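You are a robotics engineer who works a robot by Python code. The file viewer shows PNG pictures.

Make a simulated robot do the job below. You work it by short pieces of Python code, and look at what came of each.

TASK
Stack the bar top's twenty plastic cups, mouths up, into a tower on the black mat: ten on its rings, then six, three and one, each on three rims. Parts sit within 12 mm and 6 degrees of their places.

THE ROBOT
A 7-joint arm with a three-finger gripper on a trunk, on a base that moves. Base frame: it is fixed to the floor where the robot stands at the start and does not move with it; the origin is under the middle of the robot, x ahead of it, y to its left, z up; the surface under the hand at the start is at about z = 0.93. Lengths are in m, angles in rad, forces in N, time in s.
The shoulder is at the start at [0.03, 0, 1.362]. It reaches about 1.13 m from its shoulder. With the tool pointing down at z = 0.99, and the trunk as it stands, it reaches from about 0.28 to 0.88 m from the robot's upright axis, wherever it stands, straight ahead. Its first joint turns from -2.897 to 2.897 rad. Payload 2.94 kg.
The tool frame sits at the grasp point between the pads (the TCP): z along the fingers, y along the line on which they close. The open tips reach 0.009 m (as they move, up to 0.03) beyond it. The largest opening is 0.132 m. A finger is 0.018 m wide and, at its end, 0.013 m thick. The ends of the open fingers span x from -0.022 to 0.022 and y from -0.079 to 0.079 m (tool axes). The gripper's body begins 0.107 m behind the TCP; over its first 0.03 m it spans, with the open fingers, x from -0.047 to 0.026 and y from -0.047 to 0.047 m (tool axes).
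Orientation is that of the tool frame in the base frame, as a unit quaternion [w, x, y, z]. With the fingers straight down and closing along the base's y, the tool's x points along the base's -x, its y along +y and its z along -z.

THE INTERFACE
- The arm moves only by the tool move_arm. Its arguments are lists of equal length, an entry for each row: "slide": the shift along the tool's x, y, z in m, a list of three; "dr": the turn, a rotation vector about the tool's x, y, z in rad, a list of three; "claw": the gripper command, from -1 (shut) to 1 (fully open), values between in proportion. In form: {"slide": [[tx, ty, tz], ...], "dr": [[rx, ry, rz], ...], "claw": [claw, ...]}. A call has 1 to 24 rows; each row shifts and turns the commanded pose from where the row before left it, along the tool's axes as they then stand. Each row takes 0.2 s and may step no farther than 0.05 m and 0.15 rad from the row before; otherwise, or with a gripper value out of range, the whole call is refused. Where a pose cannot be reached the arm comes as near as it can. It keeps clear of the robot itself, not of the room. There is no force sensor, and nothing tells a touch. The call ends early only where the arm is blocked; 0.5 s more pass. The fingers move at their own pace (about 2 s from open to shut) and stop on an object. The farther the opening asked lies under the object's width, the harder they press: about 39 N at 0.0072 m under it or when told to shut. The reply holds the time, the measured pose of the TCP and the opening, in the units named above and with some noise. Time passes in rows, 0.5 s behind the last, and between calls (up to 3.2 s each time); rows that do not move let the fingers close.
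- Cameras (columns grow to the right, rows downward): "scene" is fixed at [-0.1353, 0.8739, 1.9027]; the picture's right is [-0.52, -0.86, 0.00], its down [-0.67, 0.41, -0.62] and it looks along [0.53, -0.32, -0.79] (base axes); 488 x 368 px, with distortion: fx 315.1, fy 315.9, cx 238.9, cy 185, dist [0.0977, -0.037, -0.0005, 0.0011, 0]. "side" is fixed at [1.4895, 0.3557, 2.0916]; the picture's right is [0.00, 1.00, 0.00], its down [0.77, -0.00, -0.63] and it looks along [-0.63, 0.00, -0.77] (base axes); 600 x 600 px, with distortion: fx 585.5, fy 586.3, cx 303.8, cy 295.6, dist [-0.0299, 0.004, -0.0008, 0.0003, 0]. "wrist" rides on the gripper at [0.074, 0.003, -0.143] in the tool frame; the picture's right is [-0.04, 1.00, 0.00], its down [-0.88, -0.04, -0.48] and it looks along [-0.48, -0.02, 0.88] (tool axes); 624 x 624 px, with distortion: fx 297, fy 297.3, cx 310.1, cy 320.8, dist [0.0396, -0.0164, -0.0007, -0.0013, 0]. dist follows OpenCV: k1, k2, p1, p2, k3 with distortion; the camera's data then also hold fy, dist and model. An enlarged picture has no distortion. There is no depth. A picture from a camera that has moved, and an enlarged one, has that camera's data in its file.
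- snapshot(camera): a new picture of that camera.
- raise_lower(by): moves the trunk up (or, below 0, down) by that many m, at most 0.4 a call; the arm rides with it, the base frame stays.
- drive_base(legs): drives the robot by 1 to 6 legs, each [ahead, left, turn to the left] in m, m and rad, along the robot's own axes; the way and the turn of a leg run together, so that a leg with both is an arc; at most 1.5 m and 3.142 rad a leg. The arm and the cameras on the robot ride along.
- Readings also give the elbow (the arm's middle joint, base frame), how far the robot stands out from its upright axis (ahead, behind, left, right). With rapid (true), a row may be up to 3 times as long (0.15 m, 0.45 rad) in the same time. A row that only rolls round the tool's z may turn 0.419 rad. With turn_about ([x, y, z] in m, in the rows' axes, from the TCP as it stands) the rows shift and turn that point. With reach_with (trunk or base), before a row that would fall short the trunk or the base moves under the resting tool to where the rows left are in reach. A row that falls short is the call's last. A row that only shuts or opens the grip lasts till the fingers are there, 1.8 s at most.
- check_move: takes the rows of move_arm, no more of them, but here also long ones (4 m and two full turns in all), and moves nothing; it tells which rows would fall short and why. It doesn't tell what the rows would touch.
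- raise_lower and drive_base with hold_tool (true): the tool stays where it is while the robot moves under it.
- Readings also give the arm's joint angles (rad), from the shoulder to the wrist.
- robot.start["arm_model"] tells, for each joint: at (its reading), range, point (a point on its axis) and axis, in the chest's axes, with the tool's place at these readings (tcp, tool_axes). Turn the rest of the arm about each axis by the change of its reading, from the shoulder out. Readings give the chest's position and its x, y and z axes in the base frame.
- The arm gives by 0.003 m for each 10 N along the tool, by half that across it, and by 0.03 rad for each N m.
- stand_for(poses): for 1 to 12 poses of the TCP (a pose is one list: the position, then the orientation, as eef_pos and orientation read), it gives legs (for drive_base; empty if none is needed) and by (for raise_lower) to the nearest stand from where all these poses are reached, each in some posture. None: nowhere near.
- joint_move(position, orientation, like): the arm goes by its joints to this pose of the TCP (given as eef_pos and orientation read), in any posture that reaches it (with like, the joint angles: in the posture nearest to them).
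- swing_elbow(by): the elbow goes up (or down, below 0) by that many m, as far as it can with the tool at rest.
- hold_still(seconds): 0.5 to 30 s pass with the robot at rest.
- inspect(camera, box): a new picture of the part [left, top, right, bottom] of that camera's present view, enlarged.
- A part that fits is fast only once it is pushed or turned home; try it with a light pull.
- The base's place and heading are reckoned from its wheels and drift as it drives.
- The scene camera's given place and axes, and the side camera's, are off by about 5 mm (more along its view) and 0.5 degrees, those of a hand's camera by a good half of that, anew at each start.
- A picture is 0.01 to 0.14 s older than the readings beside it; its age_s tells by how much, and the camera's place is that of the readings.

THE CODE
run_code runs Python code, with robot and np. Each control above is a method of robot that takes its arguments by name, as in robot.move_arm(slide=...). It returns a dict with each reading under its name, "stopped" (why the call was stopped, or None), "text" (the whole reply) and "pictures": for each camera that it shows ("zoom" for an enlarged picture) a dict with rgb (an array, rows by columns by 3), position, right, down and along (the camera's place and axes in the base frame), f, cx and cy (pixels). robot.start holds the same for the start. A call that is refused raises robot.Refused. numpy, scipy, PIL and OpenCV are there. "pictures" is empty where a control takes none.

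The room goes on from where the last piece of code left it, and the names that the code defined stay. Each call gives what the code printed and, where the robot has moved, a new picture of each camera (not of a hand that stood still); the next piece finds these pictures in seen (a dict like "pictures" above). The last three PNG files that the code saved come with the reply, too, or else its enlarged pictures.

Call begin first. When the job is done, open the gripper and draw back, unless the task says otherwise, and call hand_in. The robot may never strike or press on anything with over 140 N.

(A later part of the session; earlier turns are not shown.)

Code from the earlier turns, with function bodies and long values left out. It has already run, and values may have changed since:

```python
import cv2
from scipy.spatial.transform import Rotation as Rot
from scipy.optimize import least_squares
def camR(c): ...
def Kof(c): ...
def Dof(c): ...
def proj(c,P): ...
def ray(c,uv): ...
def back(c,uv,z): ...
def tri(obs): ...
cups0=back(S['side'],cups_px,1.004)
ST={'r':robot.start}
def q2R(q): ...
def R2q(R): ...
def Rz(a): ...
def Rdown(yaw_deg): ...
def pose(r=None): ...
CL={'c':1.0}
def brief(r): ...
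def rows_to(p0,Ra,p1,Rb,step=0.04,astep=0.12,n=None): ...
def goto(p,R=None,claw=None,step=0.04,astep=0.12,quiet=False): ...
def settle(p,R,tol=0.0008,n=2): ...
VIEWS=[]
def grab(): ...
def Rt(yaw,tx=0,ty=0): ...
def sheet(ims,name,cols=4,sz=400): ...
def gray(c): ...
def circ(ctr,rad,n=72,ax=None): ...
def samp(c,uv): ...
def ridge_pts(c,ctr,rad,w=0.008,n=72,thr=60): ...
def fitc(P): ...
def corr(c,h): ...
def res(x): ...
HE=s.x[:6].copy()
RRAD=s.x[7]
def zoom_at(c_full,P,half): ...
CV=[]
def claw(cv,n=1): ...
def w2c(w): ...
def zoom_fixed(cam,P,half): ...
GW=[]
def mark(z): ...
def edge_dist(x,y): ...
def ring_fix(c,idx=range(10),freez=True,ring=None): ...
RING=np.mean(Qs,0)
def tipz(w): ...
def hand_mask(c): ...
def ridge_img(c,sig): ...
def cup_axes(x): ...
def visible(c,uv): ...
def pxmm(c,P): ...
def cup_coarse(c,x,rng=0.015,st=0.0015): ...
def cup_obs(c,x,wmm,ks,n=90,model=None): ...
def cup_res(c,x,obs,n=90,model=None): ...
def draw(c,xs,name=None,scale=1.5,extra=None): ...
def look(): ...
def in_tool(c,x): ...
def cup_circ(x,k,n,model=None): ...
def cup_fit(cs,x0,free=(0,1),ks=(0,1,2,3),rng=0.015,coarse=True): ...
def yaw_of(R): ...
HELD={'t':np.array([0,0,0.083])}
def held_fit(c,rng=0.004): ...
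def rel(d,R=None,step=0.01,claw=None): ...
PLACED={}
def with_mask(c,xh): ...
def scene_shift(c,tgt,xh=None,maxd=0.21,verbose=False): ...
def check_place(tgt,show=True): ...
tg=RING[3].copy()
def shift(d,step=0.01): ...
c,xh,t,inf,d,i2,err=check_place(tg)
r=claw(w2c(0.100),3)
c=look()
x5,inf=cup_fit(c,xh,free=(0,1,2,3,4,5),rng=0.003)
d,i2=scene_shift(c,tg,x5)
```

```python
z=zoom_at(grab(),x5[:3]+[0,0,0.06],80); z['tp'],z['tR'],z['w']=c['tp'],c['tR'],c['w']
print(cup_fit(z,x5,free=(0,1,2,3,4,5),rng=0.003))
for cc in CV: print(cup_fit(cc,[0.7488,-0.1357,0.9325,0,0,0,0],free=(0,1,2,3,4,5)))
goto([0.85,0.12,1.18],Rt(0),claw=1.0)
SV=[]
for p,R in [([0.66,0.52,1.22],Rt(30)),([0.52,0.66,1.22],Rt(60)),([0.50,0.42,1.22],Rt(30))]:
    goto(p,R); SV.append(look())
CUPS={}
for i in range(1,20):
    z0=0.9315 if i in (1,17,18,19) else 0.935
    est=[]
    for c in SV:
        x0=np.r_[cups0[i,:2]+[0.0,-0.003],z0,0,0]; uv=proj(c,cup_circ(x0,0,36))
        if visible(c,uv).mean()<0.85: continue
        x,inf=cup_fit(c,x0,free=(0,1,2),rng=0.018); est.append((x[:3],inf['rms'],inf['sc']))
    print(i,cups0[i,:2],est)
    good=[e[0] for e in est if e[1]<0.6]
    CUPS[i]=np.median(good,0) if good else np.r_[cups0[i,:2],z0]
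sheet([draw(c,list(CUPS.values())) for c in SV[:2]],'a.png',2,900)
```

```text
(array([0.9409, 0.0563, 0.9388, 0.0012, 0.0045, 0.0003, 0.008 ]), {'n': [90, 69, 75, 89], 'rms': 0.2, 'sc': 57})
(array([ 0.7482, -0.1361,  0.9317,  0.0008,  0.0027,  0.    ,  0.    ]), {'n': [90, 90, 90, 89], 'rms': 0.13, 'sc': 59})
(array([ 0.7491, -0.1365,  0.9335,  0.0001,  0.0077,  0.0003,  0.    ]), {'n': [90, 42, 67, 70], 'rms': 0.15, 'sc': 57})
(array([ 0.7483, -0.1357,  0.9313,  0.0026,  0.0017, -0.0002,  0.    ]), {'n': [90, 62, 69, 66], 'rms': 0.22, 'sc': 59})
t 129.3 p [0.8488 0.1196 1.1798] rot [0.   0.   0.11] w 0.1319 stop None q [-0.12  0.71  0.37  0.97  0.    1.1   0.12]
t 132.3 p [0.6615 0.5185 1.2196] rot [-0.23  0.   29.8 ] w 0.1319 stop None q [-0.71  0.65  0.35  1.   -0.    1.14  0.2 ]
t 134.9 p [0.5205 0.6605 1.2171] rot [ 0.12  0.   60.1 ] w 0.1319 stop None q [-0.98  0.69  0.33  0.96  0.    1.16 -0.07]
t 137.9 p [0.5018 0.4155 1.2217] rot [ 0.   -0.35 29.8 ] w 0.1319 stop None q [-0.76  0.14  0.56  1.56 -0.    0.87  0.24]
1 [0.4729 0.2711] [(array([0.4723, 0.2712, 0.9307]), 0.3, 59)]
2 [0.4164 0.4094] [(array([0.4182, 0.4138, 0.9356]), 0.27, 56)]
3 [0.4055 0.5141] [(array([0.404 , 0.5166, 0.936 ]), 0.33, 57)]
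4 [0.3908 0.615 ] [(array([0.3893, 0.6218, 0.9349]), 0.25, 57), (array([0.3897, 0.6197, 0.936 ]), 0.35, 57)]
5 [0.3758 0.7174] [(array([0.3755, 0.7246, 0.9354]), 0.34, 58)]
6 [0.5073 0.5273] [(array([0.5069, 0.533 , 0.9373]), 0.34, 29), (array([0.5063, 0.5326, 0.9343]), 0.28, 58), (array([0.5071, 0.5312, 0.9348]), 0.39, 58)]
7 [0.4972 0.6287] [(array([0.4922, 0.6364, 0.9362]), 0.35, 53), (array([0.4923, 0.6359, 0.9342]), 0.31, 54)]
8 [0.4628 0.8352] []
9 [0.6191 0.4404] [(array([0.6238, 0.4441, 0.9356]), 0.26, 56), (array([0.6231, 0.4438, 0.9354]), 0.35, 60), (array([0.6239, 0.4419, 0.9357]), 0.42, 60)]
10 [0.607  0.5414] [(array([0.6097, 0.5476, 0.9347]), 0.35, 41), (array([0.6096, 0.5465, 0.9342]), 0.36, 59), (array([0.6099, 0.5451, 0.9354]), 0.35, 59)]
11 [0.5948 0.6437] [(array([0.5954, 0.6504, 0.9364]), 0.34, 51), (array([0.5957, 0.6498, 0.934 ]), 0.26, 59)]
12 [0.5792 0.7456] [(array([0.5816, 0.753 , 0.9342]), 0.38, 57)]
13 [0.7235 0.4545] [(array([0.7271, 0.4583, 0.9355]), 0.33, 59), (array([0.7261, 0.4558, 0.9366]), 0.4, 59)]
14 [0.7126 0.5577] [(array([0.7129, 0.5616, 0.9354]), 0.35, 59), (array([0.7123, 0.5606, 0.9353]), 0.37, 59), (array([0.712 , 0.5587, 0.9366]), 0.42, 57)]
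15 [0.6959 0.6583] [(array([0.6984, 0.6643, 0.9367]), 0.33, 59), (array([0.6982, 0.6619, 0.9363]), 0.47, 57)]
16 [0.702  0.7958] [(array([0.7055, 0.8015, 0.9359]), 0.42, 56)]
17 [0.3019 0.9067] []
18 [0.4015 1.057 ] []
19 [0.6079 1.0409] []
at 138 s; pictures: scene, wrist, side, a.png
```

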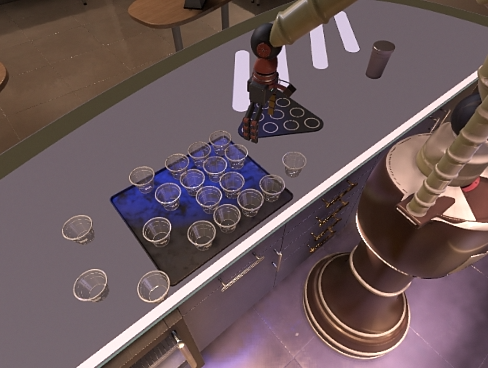

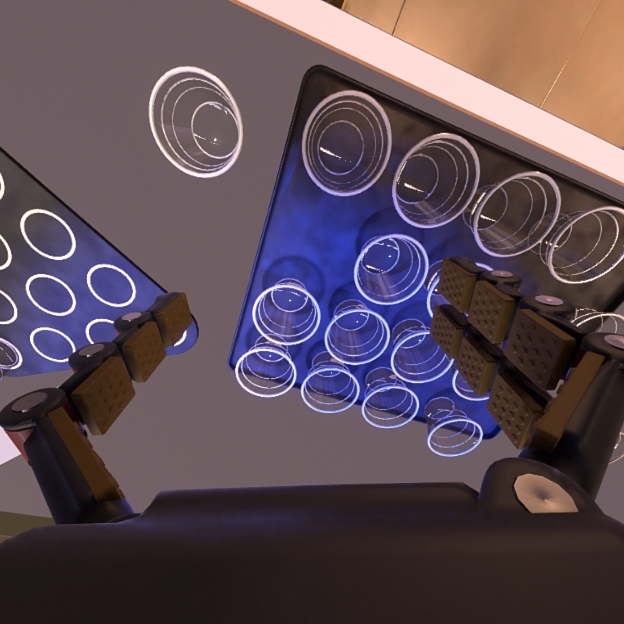

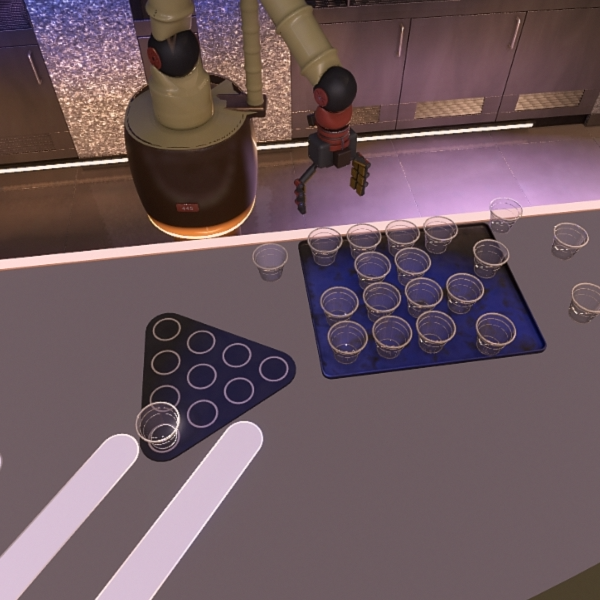

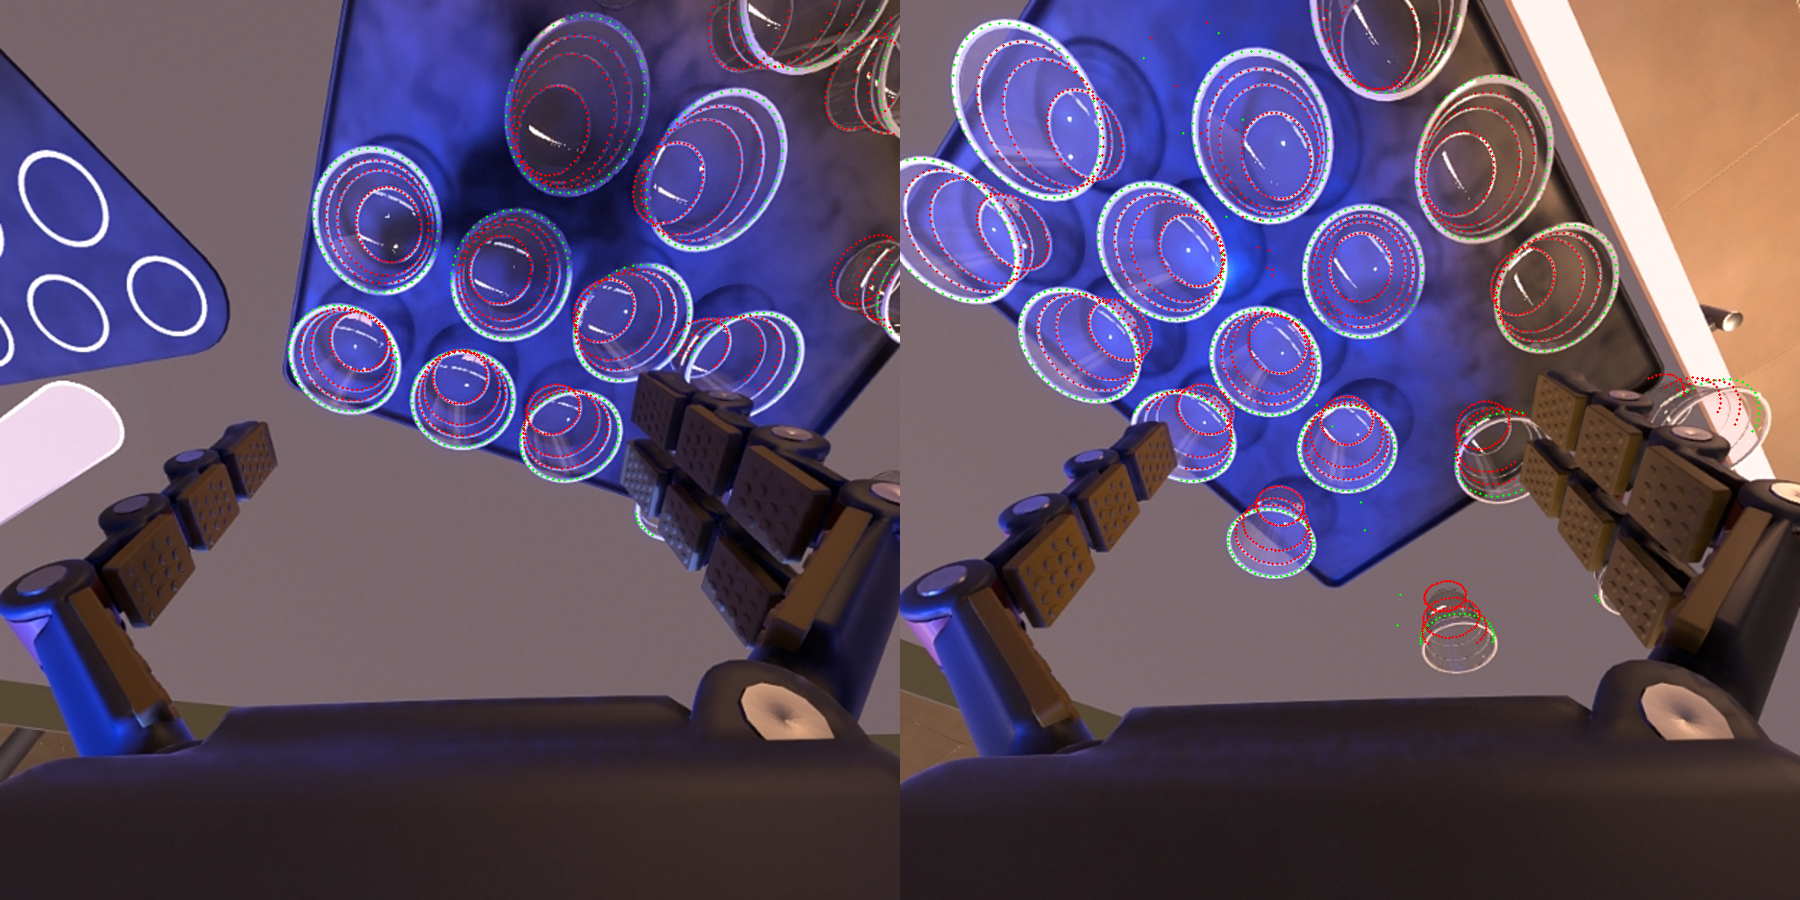

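```python
allv=VIEWS+GW
CT_p=np.mean([v['tR'].T@(v['position']-v['tp']) for v in allv],0)
CT_R=Rot.from_matrix([camR(v)@v['tR'] for v in allv]).mean().as_matrix(); print(CT_p)
def look():
    c=grab(); R=camR(c).T@CT_R; c['rp'],c['rR']=c['tp'],c['tR']; c['tR']=R; c['tp']=c['position']-R@CT_p
    c=corr(c,HE); c['w']=ST['r']['grip_width']; return c
def clearance(ctr,yaw,others,w,off=0.0,th=0.016):
    # off: cup centre's x in the tool frame
    R=Rdown(yaw); best=1.0
    for o in others:
        q=R.T@np.r_[o[:2]-ctr[:2],0]+[off,0,0]
        for x0,x1,y0,y1 in [(-0.009,0.009,-w/2-th,-w/2),(-0.022,0.022,w/2,w/2+th)]:
            best=min(best,np.hypot(max(x0-q[0],0,q[0]-x1),max(y0-q[1],0,q[1]-y1))-0.046)
    return best
def base_xy(): return np.array(ST['r']['robot x, y, heading'][:2])
def azim(p): d=p[:2]-base_xy(); return np.degrees(np.arctan2(d[1],d[0]))
def best_yaw(ctr,others,w,off=0.0,span=125):
    az=azim(ctr); ys=az+np.arange(-span,span+1,1.0)
    cl=np.array([clearance(ctr,y,others,w,off) for y in ys]); k=np.argmax(np.minimum(cl,0.022)-np.abs(ys-az)*0.00004); return ys[k],cl[k]
def glide(p,R,vmax=0.035,amax=0.11,claw=None):
    p0,Ra=pose(); p=np.array(p,float)
    if claw is not None: CL['c']=claw
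    # turn about the vertical by the way that stays inside the wrist's range
    y0=np.degrees(yaw_of(Ra)); y1=np.degrees(yaw_of(R)); a0=azim(p0); a1=azim(p)
    y0=a0+(y0-a0+180)%360-180; y1=a1+(y1-a1+180)%360-180; dy=np.radians(y1-y0)
    rest=Rot.from_matrix((Rz(dy)@Ra).T@R).as_rotvec()
    n=int(np.ceil(max(np.linalg.norm(p-p0)/vmax,(abs(dy)+np.linalg.norm(rest))/amax,1)))+2
    wts=np.ones(n); wts[[0,-1]]=0.3; wts[[1,-2]]=np.minimum(wts[[1,-2]],0.7); s=np.r_[0,np.cumsum(wts)/wts.sum()]
    Rs=[Rz(dy*u)@Ra@Rot.from_rotvec(rest*u).as_matrix() for u in s]
    sl=[(Rs[i].T@(p-p0)*(s[i+1]-s[i])).tolist() for i in range(n)]; dr=[Rot.from_matrix(Rs[i].T@Rs[i+1]).as_rotvec().tolist() for i in range(n)]
    for i in range(0,n,24):
        r=robot.move_arm(slide=sl[i:i+24],dr=dr[i:i+24],claw=[CL['c']]*len(sl[i:i+24])); ST['r']=r
        if r['stopped']: raise RuntimeError('stopped: '+r['text'])
    if np.linalg.norm(pose()[0]-p)>0.008: raise RuntimeError('off target: '+r['text'])
    return r
def top_z(): return max([v[2] for v in list(PLACED.values())+list(CUPS.values())])+0.072
LOG=[]
WOPEN=0.106; WGRIP=0.0895
def pick(i,off=0.0,yaw=None):
    x0=CUPS[i]; others=[v for k,v in CUPS.items() if k!=i]
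    y,cl=best_yaw(x0,others,WOPEN,off)
    if yaw is not None: y=yaw; cl=clearance(x0,y,others,WOPEN,off)
    print('pick',i,'yaw %.0f clear %.1f mm reach %.3f'%(y,cl*1000,np.linalg.norm(x0[:2]-base_xy())))
    assert cl>0.004
    R=Rdown(y); zs=top_z()+0.06; p0,Ra=pose()
    if p0[2]<zs-0.005: glide([p0[0],p0[1],zs],Ra)
    o=-R[:,0]*off; zs=max(zs,pose()[0][2]-0.0)
    glide(np.r_[(x0+o)[:2],max(top_z()+0.06,x0[2]+0.14)],R,claw=w2c(WOPEN))
    if pose()[0][2]>x0[2]+0.155: glide(np.r_[(x0+o)[:2],x0[2]+0.14],R)
    c=look(); x,inf=cup_fit(c,x0,free=(0,1,2),rng=0.02); assert inf['rms']<0.6 and inf['n'][0]>55,(x,inf)
    assert abs(x[2]-x0[2])<0.005,(x,x0)
    shift(x[:3]+o+[0,0,0.082+0.026]-c['tp'],0.015)
    c=look(); x,inf=cup_fit(c,x,free=(0,1,2),rng=0.005); assert inf['rms']<0.6,(x,inf)
    e=x[:3]+o+[0,0,0.082]-c['tp']
    if np.linalg.norm(e[:2])>0.002: shift([e[0],e[1],0]); e[:2]=0
    shift(e,0.009)
    for k in range(3):
        c=look(); x,inf=cup_fit(c,x,free=(0,1,2),rng=0.005); t,_=in_tool(c,x); e=x[:3]+o+[0,0,0.082]-c['tp']
        if abs(t[1])<0.0012 and abs(t[0]-off)<0.002 and abs(e[2])<0.002: break
        shift(e)
    print(' at cup',x[:3],'t',(t*1000).round(1),inf)
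    assert inf['rms']<0.6 and abs(t[1])<0.003
    claw(w2c(0.095),2); claw(w2c(WGRIP),3)
    shift([0,0,0.018],0.0045)
    HELD['t']=t+[0,0,0.001]; c=look(); xh,t2,inf=held_fit(c); LOG.append(c)
    print(' lifted t',(t2*1000).round(1),'tilt',np.degrees(xh[3:5]).round(1),'oval %.1f'%(xh[5]*1000),inf,'w',c['w'])
    assert abs(t2[2]-t[2])<0.005 and inf['rms']<0.6 and np.degrees(np.hypot(*xh[3:5]))<3
    HELD['t']=t2; HELD['src']=CUPS.pop(i); return c,xh
def nbrs(tgt): return [v for v in PLACED.values() if abs(v[2]-tgt[2])<0.03 and np.linalg.norm(v[:2]-tgt[:2])<0.18]
def hover(tgt,yaw=None):
    off=HELD['t'][0]; y,cl=best_yaw(tgt,nbrs(tgt),0.100,off)
    if yaw is not None: y=yaw; cl=clearance(tgt,y,nbrs(tgt),0.100,off)
    print('place yaw %.0f clear %.1f mm reach %.3f'%(y,cl*1000,np.linalg.norm(tgt[:2]-base_xy())))
    assert cl>0.002
    R=Rdown(y); zs=max(top_z(),tgt[2])+0.085+0.03; p0,Ra=pose()
    glide([p0[0],p0[1],zs],Ra,vmax=0.025)
    p=tgt-R@HELD['t']; glide([p[0],p[1],zs],R,vmax=0.03)
    out=check_place(tgt); assert abs(out[2][2]-HELD['t'][2])<0.003 and out[3]['rms']<0.7; return out
def lower(tgt,out,gap=0.0003):
    err=out[-1]; assert np.linalg.norm(err[:2])<0.012 and out[5]['rms']<0.7 and out[5]['n']>40
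    if err[2]>0.04:
        if np.linalg.norm(err[:2])>0.003: shift([-err[0],-err[1],0]); err[:2]=0
        shift(-err+[0,0,0.022],0.015); out=check_place(tgt); err=out[-1]
    for k in range(4):
        assert np.linalg.norm(err[:2])<0.006 and out[5]['rms']<0.7 and out[3]['rms']<0.7
        if err[2]<0.011 and np.linalg.norm(err[:2])<0.0011: break
        shift((-err+[0,0,0.008])*[0.9,0.9,1],0.007); out=check_place(tgt); err=out[-1]
    shift([-0.5*err[0],-0.5*err[1],gap-err[2]],0.0025); out=check_place(tgt); err=out[-1]
    if err[2]>gap+0.0009: shift([0,0,gap-err[2]]); out=check_place(tgt)
    LOG.append(out[0]); return out
def release(slot,tgt,out,w=0.100):
    err=out[-1]; assert np.linalg.norm(err[:2])<0.004 and abs(err[2])<0.0025
    claw(w2c(w),3); shift([0,0,0.012],0.004); shift([0,0,0.035],0.012)
    c=look(); x,inf=cup_fit(c,np.r_[out[1][:3],0,0],free=(0,1,2,3,4),rng=0.005); d,i2=scene_shift(c,tgt,x); LOG.append(c)
    e=x[:3]-tgt-d; print(' placed',slot,'err',(e*1000).round(1),'tilt',np.degrees(x[3:5]).round(1),inf,i2)
    PLACED[slot]=x[:3]-d
    assert np.linalg.norm(e)<0.005 and np.degrees(np.hypot(*x[3:5]))<2.5
    return c,x
ZM=-0.0006
def ringt(j): return RING[j]+[0,0,ZM]
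_=pick(1)
tg=ringt(2); out=hover(tg); out=lower(tg,out)
```

```text
[ 0.073   0.0032 -0.1432]
pick 1 yaw 31 clear 35.2 mm reach 0.473
 at cup [0.4726 0.2721 0.9322] t [-0.4 -0.4 81.9] {'n': [89, 64, 57, 73], 'rms': 0.28, 'sc': 50}
 lifted t [-0.4 -0.2 87.7] tilt [-0.3  0.4] oval 0.6 {'n': [72, 60, 59, 75], 'rms': 0.23, 'sc': 41} w 0.0898
Traceback (most recent call last):
  File "code23", line 102, in <module>
    _=pick(1)
  File "code23", line 68, in pick
    assert abs(t2[2]-t[2])<0.005 and inf['rms']<0.6 and np.degrees(np.hypot(*xh[3:5]))<3
           ^^^^^^^^^^^^^^^^^^^^^^^^^^^^^^^^^^^^^^^^^^^^^^^^^^^^^^^^^^^^^^^^^^^^^^^^^^^^^
AssertionError
at 150 s; pictures: scene, wrist, side
```

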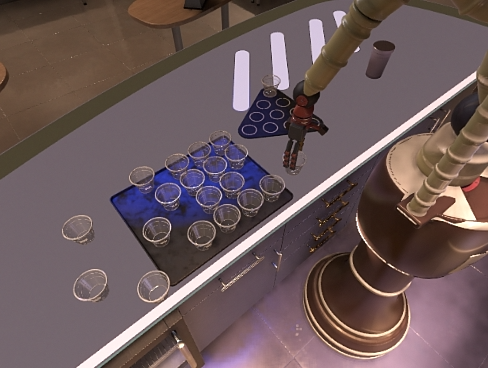

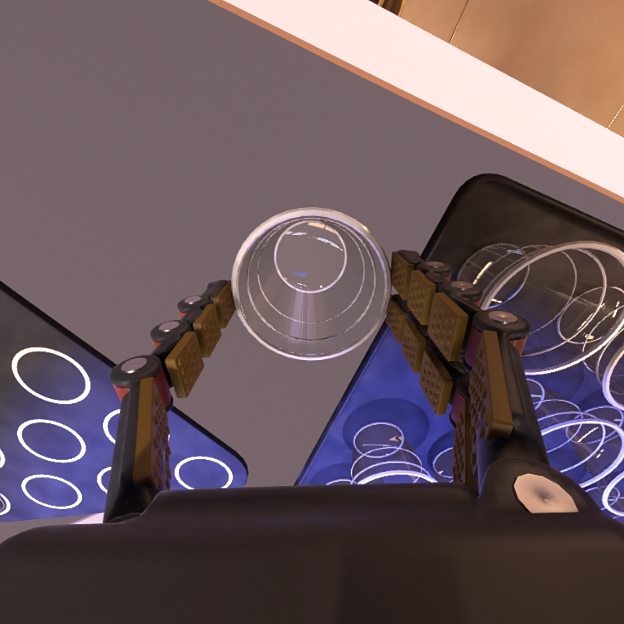

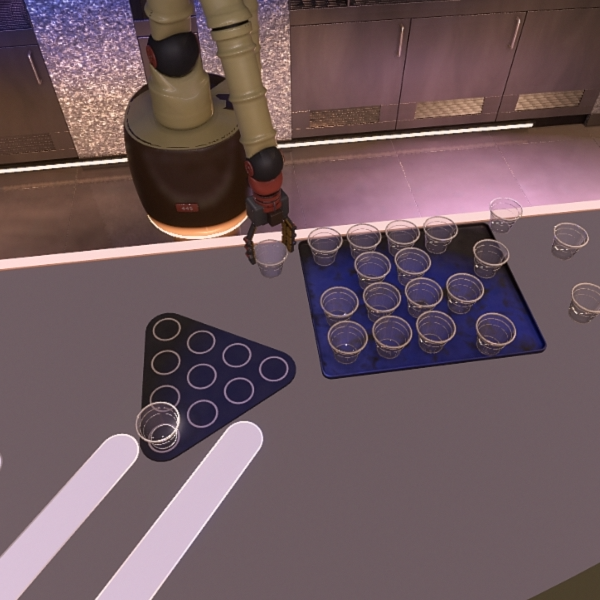

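```python
HELD['t']=np.array([-0.0004,-0.0002,0.0877])
for k in range(3):
    c=look(); xh,t2,inf=held_fit(c); print(ST['r']['t'],(t2*1000).round(2),xh,inf,c['w'])
z=zoom_at(grab(),xh[:3]+[0,0,0.06],95); z['tp'],z['tR'],z['w']=c['tp'],c['tR'],c['w']
xh,t2,inf=held_fit(z); print((t2*1000).round(2),xh,inf)
_=draw(z,[xh],'a.png')
```

```text
150.3 [-0.46 -0.22 87.71] [ 0.4719  0.2731  0.9446 -0.006   0.006   0.0006  0.5369] {'n': [72, 61, 59, 75], 'rms': 0.25, 'sc': 47} 0.0898
150.8 [-0.46 -0.22 87.71] [ 0.4719  0.2731  0.9446 -0.0061  0.0062  0.0006  0.5369] {'n': [72, 61, 60, 75], 'rms': 0.24, 'sc': 48} 0.0898
151.3 [-0.46 -0.22 87.71] [ 0.4719  0.2731  0.9446 -0.0063  0.006   0.0007  0.5369] {'n': [72, 62, 61, 75], 'rms': 0.24, 'sc': 48} 0.0898
[-0.7   0.04 87.58] [ 0.472   0.2735  0.9447 -0.0036  0.0053  0.0007  0.5369] {'n': [72, 64, 68, 75], 'rms': 0.22, 'sc': 51}
at 152 s; pictures: scene, wrist, side, a.png
```

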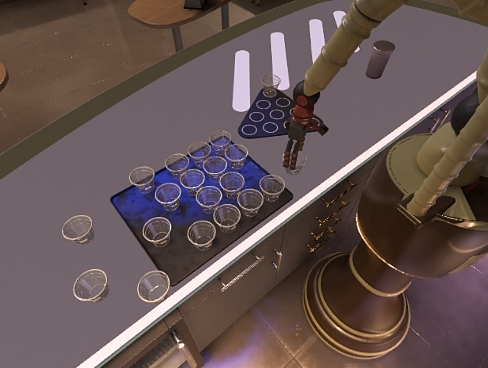

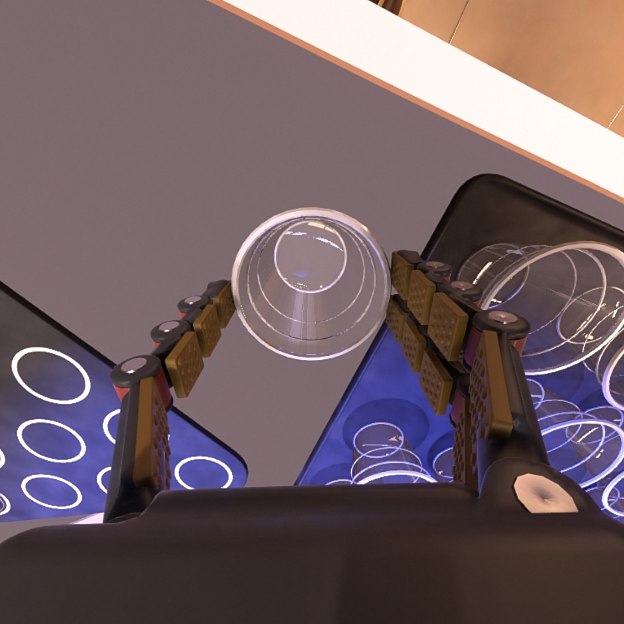

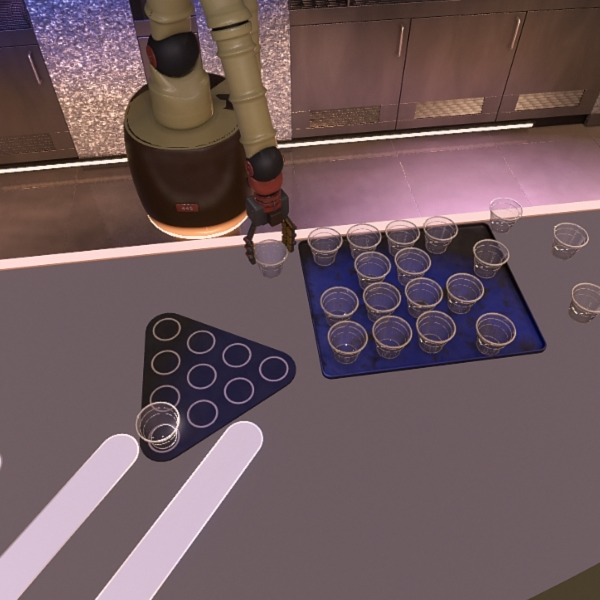

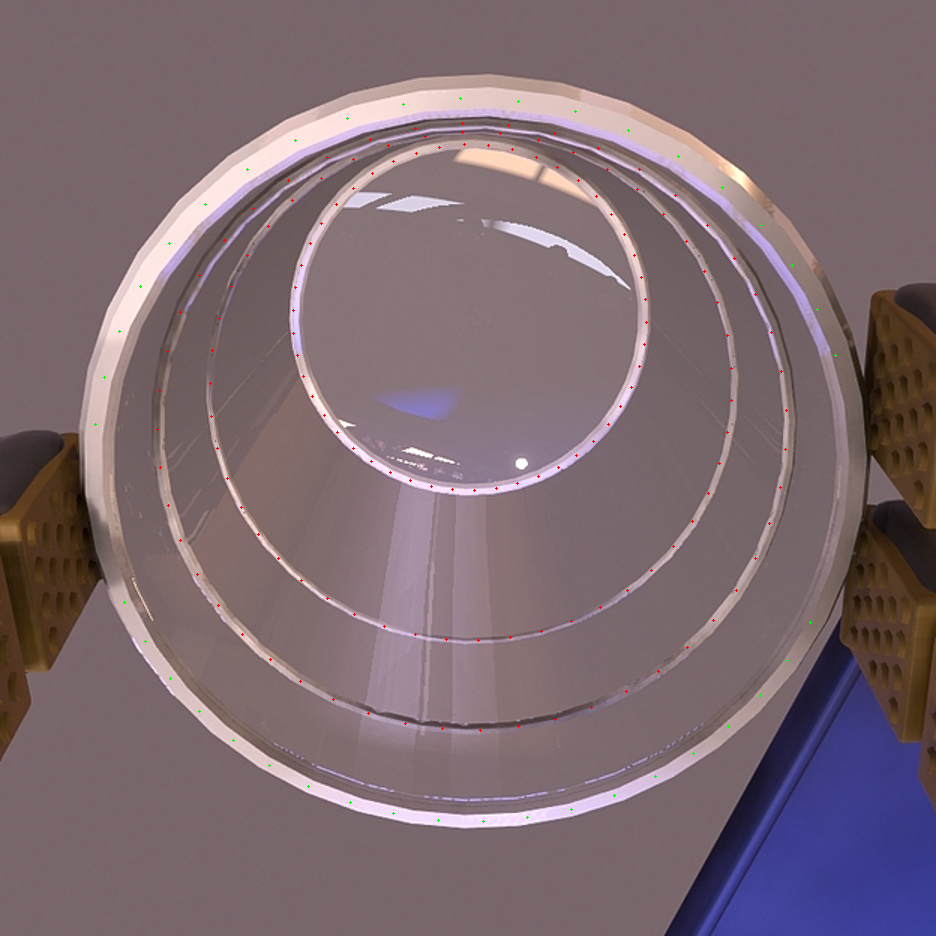

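```python
HELD['t']=np.array([-0.0005,-0.0002,0.0877]); HELD['src']=CUPS.pop(1)
def grip_to(w):
    claw(w2c(w),3)
    for k in range(4):
        r=robot.hold_still(seconds=0.5); ST['r']=r
        if abs(r['grip_width']-w)<0.001: break
    return r
tg=ringt(2); out=hover(tg); out=lower(tg,out)
def zlook(P,half=95):
    c=look(); z=zoom_at(dict(c,**{}),P,half) if False else None
    uv=proj(c,P)[0]; l=int(np.clip(uv[0]-half,0,624-2*half)); t=int(np.clip(uv[1]-half,0,624-2*half))
    z=corr(dict(robot.inspect(camera='wrist',box=[l,t,l+2*half,t+2*half])['pictures']['zoom']),HE); z['tp'],z['tR'],z['w']=c['tp'],c['tR'],c['w']; return z
zA=zlook(out[1][:3]+[0,0,0.06]); xa,ta,inf=held_fit(zA); print(ta*1000,xa,inf)
```

```text
place yaw 1 clear 37.1 mm reach 0.781
 held t [-0.4 -0.2 87.8] tilt [-0.6  0.3] oval 0.6 0.27 | shift [1.5 0.3 0.6] {'n': 516, 'rms': 0.2} | err [  0.1   1.  100.1]
 held t [-0.5 -0.3 87.9] tilt [-0.6  0.2] oval 0.6 0.23 | shift [1.  1.1 0.8] {'n': 510, 'rms': 0.22} | err [-0.4 -0.2 21.3]
 held t [-0.9 -0.2 88.1] tilt [-0.5 -0.1] oval 0.6 0.24 | shift [ 0.9 -0.3  0.8] {'n': 500, 'rms': 0.23} | err [0.5 0.3 8.5]
 held t [-0.5 -0.2 88. ] tilt [-0.6  0.2] oval 0.6 0.21 | shift [0.5 0.3 0.9] {'n': 478, 'rms': 0.26} | err [-0.1  0.1  0.2]
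[-0.7543  0.0097 87.9442] [ 0.8468  0.0469  0.9396 -0.0098  0.0025  0.0006  0.0287] {'n': [75, 69, 71, 79], 'rms': 0.17, 'sc': 59}
at 163 s; pictures: scene, wrist, side, 253_zoom.png
```

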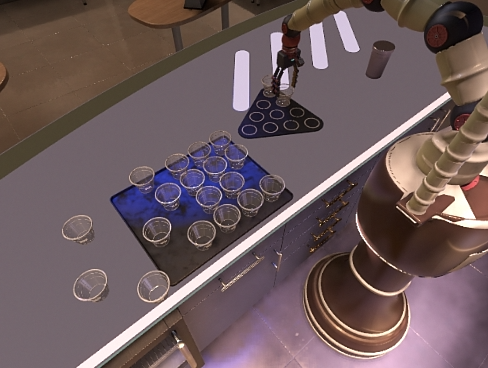

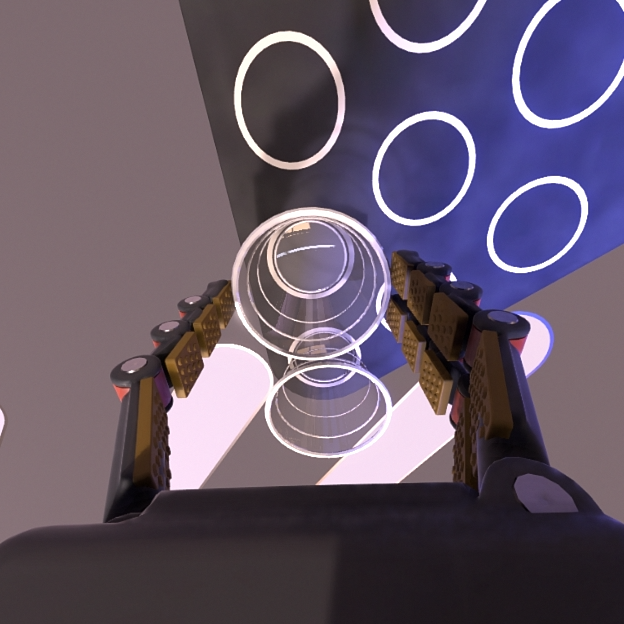

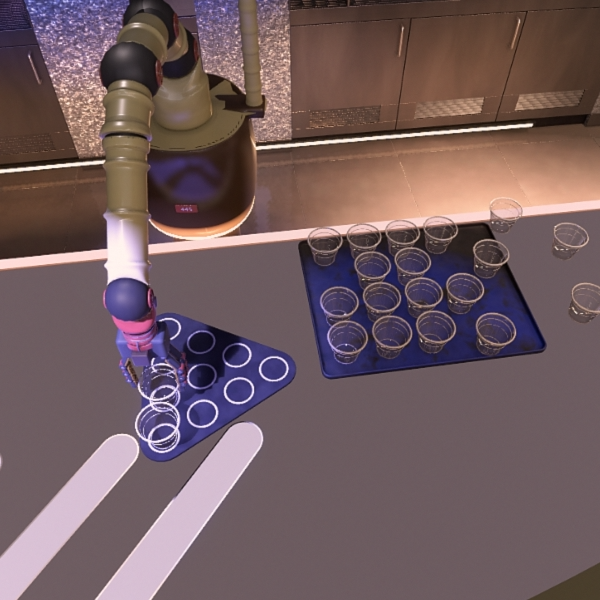

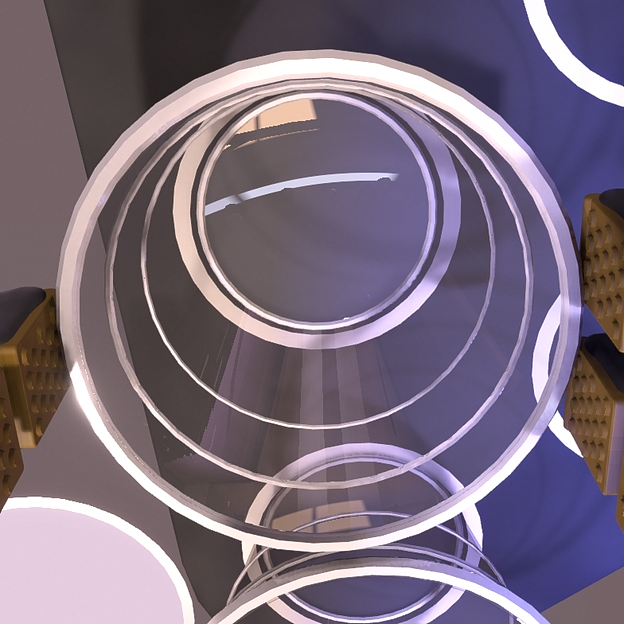

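```python
grip_to(0.100)
zB=zlook(out[1][:3]+[0,0,0.06]); xb,tb,inf=held_fit(zB); print(tb*1000,xb,inf)
for z,x in [(zA,xa),(zB,xb)]:
    ob=cup_obs(z,x,1.5,(3,)); f=lambda v: cup_res(z,np.r_[v,x[3:]],ob)
    s=least_squares(f,x[:3],loss='cauchy',f_scale=0.2,x_scale=0.001); print('base only',z['tR'].T@(s.x-z['tp'])*1000)
_=release(2,tg,out)
```

```text
[-0.2217  0.0356 88.1203] [ 0.8457  0.0467  0.9395 -0.0004  0.0074  0.0004  0.0287] {'n': [84, 69, 70, 78], 'rms': 0.17, 'sc': 59}
base only [-1.1327 -0.0262 89.1018]
base only [-0.4508  0.0215 88.9004]
 placed 2 err [-1.1 -0.3 -1.1] tilt [-0.   0.2] {'n': [89, 71, 71, 90], 'rms': 0.24, 'sc': 59} {'n': 567, 'rms': 0.23}
at 169 s; pictures: scene, wrist, side, 259_zoom.png
```

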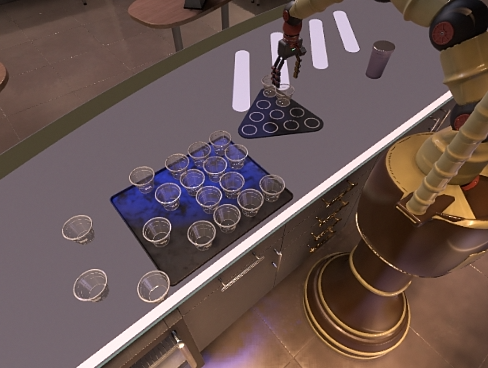

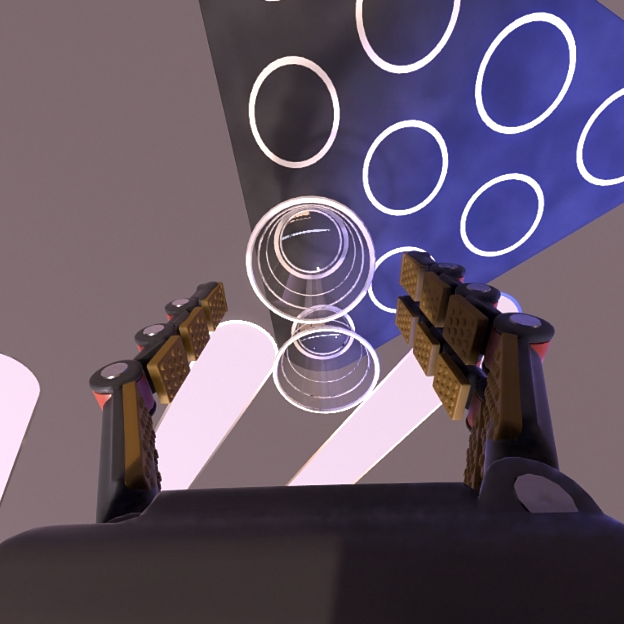

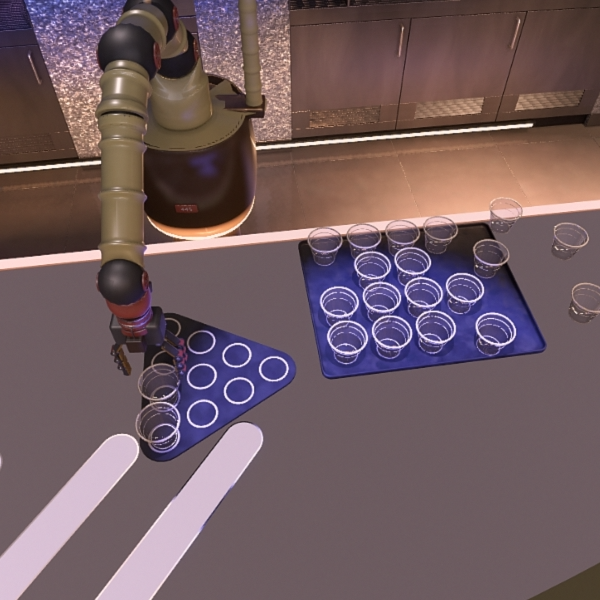

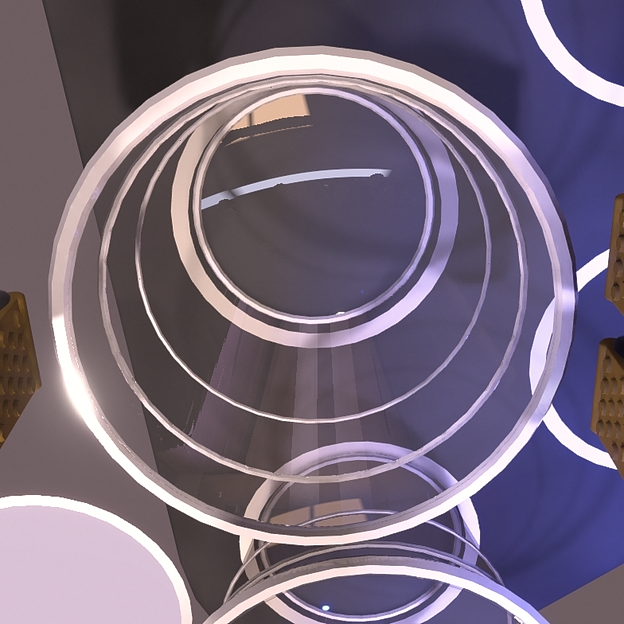

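```python
def pick(i,off=0.0,yaw=None,depth=0.082):
    x0=CUPS[i]; others=[v for k,v in CUPS.items() if k!=i]
    y,cl=best_yaw(x0,others,WOPEN,off)
    if yaw is not None: y=yaw; cl=clearance(x0,y,others,WOPEN,off)
    print('pick',i,'yaw %.0f clear %.1f mm reach %.3f'%(y,cl*1000,np.linalg.norm(x0[:2]-base_xy())))
    assert cl>0.004
    R=Rdown(y); zs=top_z()+0.06; p0,Ra=pose()
    if p0[2]<zs-0.005: glide([p0[0],p0[1],zs],Ra)
    o=-R[:,0]*off
    glide(np.r_[(x0+o)[:2],max(top_z()+0.06,x0[2]+0.14)],R,claw=w2c(WOPEN))
    if pose()[0][2]>x0[2]+0.155: glide(np.r_[(x0+o)[:2],x0[2]+0.14],R)
    c=look(); x,inf=cup_fit(c,x0,free=(0,1,2),rng=0.02); assert inf['rms']<0.6 and inf['n'][0]>55,(x,inf)
    assert abs(x[2]-x0[2])<0.005 and abs(c['w']-WOPEN)<0.002,(x,x0,c['w'])
    shift(x[:3]+o+[0,0,depth+0.026]-c['tp'],0.015)
    c=look(); x,inf=cup_fit(c,x,free=(0,1,2),rng=0.005); assert inf['rms']<0.6,(x,inf)
    e=x[:3]+o+[0,0,depth]-c['tp']
    if np.linalg.norm(e[:2])>0.002: shift([e[0],e[1],0]); e[:2]=0
    shift(e,0.009)
    for k in range(4):
        c=look(); x,inf=cup_fit(c,x,free=(0,1,2),rng=0.005); t,_=in_tool(c,x); e=x[:3]+o+[0,0,depth]-c['tp']
        if (abs(t[1])<0.0010 and abs(t[0]-off)<0.002 and abs(e[2])<0.002) or k==3: break
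        shift(e*0.9)
    HELD['t']=t; xo,_,_=held_fit(c)
    print(' at cup',x[:3],'t',(t*1000).round(1),inf['rms'],'oval %.1f'%(xo[5]*1000))
    assert inf['rms']<0.6 and abs(t[1])<0.003
    grip_to(0.095); grip_to(WGRIP); robot.hold_still(seconds=0.5)
    shift([0,0,0.016],0.004)
    HELD['t']=t+[0,0,0.001]; c=look(); xh,t2,inf=held_fit(c); LOG.append(c)
    print(' lifted t',(t2*1000).round(1),'tilt',np.degrees(xh[3:5]).round(1),'oval %.1f'%(xh[5]*1000),inf['rms'],'w',c['w'])
    HELD['t']=t2; HELD['src']=CUPS.pop(i); HELD['i']=i
    assert abs(t2[2]-t[2])<0.006 and inf['rms']<0.6 and np.degrees(np.hypot(*xh[3:5]))<3
    return c,xh
def release(slot,tgt,out,w=0.100):
    err=out[-1]; assert np.linalg.norm(err[:2])<0.004 and abs(err[2])<0.0025
    r=grip_to(w); assert abs(r['grip_width']-w)<0.0015
    shift([0,0,0.012],0.004); shift([0,0,0.035],0.012)
    c=look(); x,inf=cup_fit(c,np.r_[out[1][:3],0,0],free=(0,1,2,3,4),rng=0.005); d,i2=scene_shift(c,tgt,x); LOG.append(c)
    e=x[:3]-tgt-d; print(' placed',slot,'err',(e*1000).round(1),'tilt',np.degrees(x[3:5]).round(1),inf['rms'],i2)
    PLACED[slot]=np.r_[(x[:3]-d)[:2],tgt[2] if abs(e[2])<0.002 else (x[:3]-d)[2]]
    assert np.linalg.norm(e)<0.005 and np.degrees(np.hypot(*x[3:5]))<2.5
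    return c,x
for k in PLACED: PLACED[k][2]=RING[0,2]+ZM
_=pick(2)
tg=ringt(6); out=hover(tg); out=lower(tg,out)
```

```text
pick 2 yaw 69 clear 22.6 mm reach 0.522
 at cup [0.4172 0.4154 0.9366] t [ 0.2 -0.5 82.4] 0.26 oval 0.1
 lifted t [ 0.4 -0.3 82.8] tilt [-0.1 -0.2] oval 0.3 0.26 w 0.0903
place yaw 89 clear 21.7 mm reach 0.825
 held t [ 0.9 -0.2 82.9] tilt [-0.6  0.2] oval 0.3 0.34 | shift [-0.2  1.5 -0.6] {'n': 643, 'rms': 0.3} | err [ -1.   -2.1 104.3]
 held t [ 1.  -0.1 82.5] tilt [-0.7  0.4] oval 0.5 0.32 | shift [-0.2  1.1 -0.1] {'n': 612, 'rms': 0.38} | err [ 1.2  0.2 22.7]
 held t [ 0.5 -0.2 82.7] tilt [-0.3  0.3] oval 0.3 0.31 | shift [-0.1  0.4 -0.1] {'n': 577, 'rms': 0.28} | err [-0.   0.2  7.6]
 held t [ 0.9 -0.2 82.6] tilt [-0.7  0.4] oval 0.4 0.3 | shift [-0.2  1.2  0.7] {'n': 550, 'rms': 0.26} | err [ 0.1 -0.3  0.8]
at 194 s; pictures: scene, wrist, side
```

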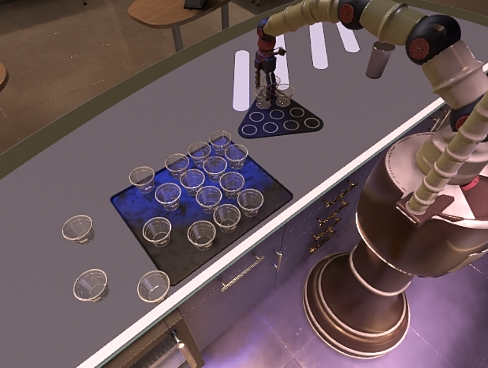

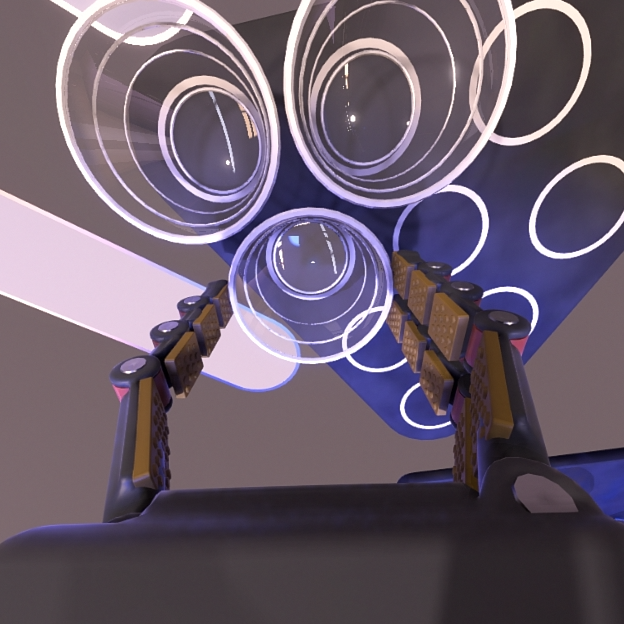

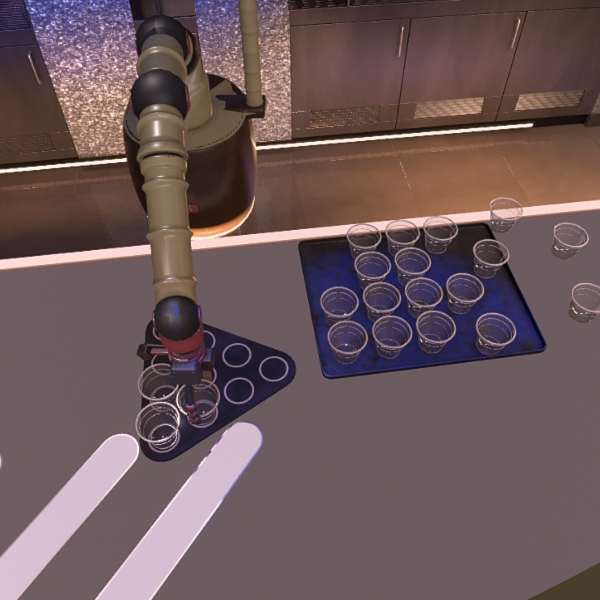

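```python
_=release(6,tg,out)
def cycle(i,slot,tgt):
    pick(i); out=hover(tgt); out=lower(tgt,out); return release(slot,tgt,out)
_=cycle(3,5,ringt(5))
_=cycle(13,1,ringt(1))
```

```text
placed 6 err [-0.8 -0.2 -0. ] tilt [0.1 0.3] 0.31 {'n': 662, 'rms': 0.27}
pick 3 yaw 143 clear 18.2 mm reach 0.594
 at cup [0.4022 0.5168 0.9358] t [-0.1 -0.7 81.6] 0.25 oval 0.2
 lifted t [ -0.5   0.6 100.7] tilt [-0.6 -0.3] oval 1.2 0.26 w 0.0902
Traceback (most recent call last):
  File "code28", line 5, in <module>
    _=cycle(3,5,ringt(5))
  File "code28", line 4, in cycle
    pick(i); out=hover(tgt); out=lower(tgt,out); return release(slot,tgt,out)
    ~~~~^^^
  File "code27", line 32, in pick
    assert abs(t2[2]-t[2])<0.006 and inf['rms']<0.6 and np.degrees(np.hypot(*xh[3:5]))<3
           ^^^^^^^^^^^^^^^^^^^^^^^^^^^^^^^^^^^^^^^^^^^^^^^^^^^^^^^^^^^^^^^^^^^^^^^^^^^^^
AssertionError
at 213 s; pictures: scene, wrist, side
```

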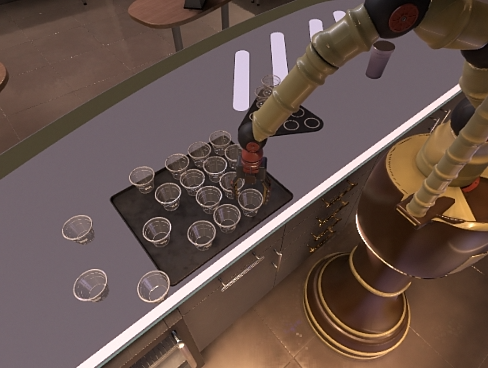

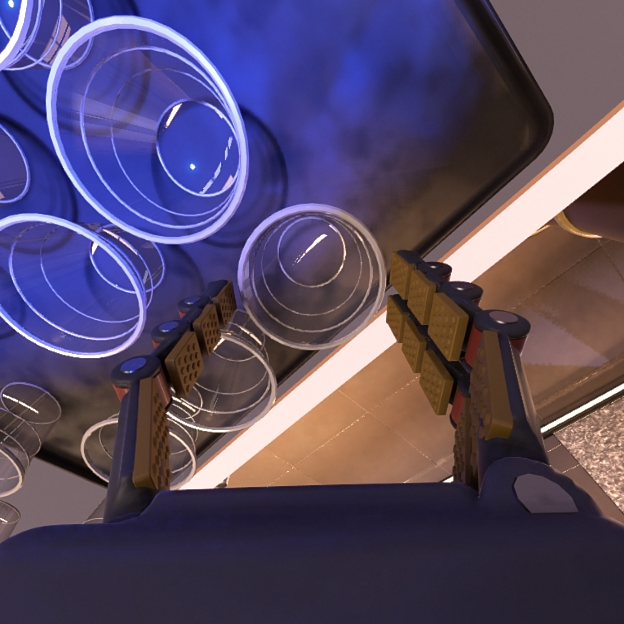

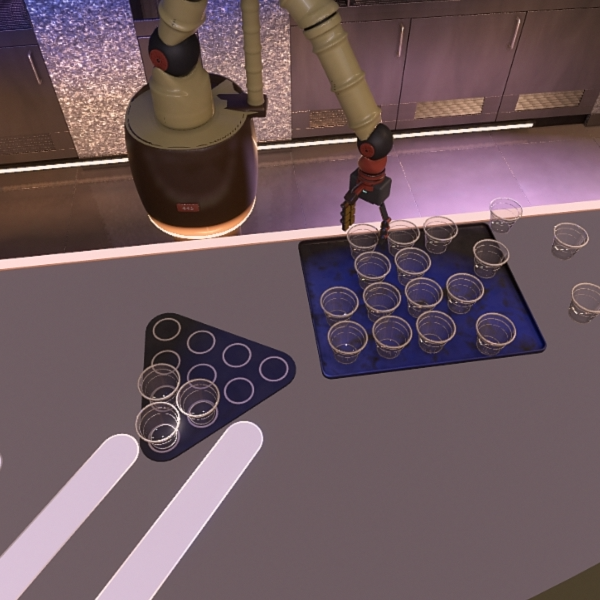

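```python
CUPS[3]=HELD['src']
grip_to(WOPEN)
z=zlook(CUPS[3]+[0,0,0.06],90)
x,inf=cup_fit(z,np.r_[CUPS[3],0,0,0,yaw_of(z['tR'])],free=(0,1,2,3,4,5),rng=0.006); print(x,inf,in_tool(z,x))
_=draw(z,[x],'a.png')
```

```text
[ 0.4011  0.5172  0.9315 -0.0086 -0.0025  0.0011  2.498 ] {'n': [90, 65, 75, 90], 'rms': 0.2, 'sc': 47} (array([-0.0005,  0.0007,  0.101 ]), array([-0.0023, -0.0066, -1.    ]))
at 215 s; pictures: scene, wrist, side, a.png
```

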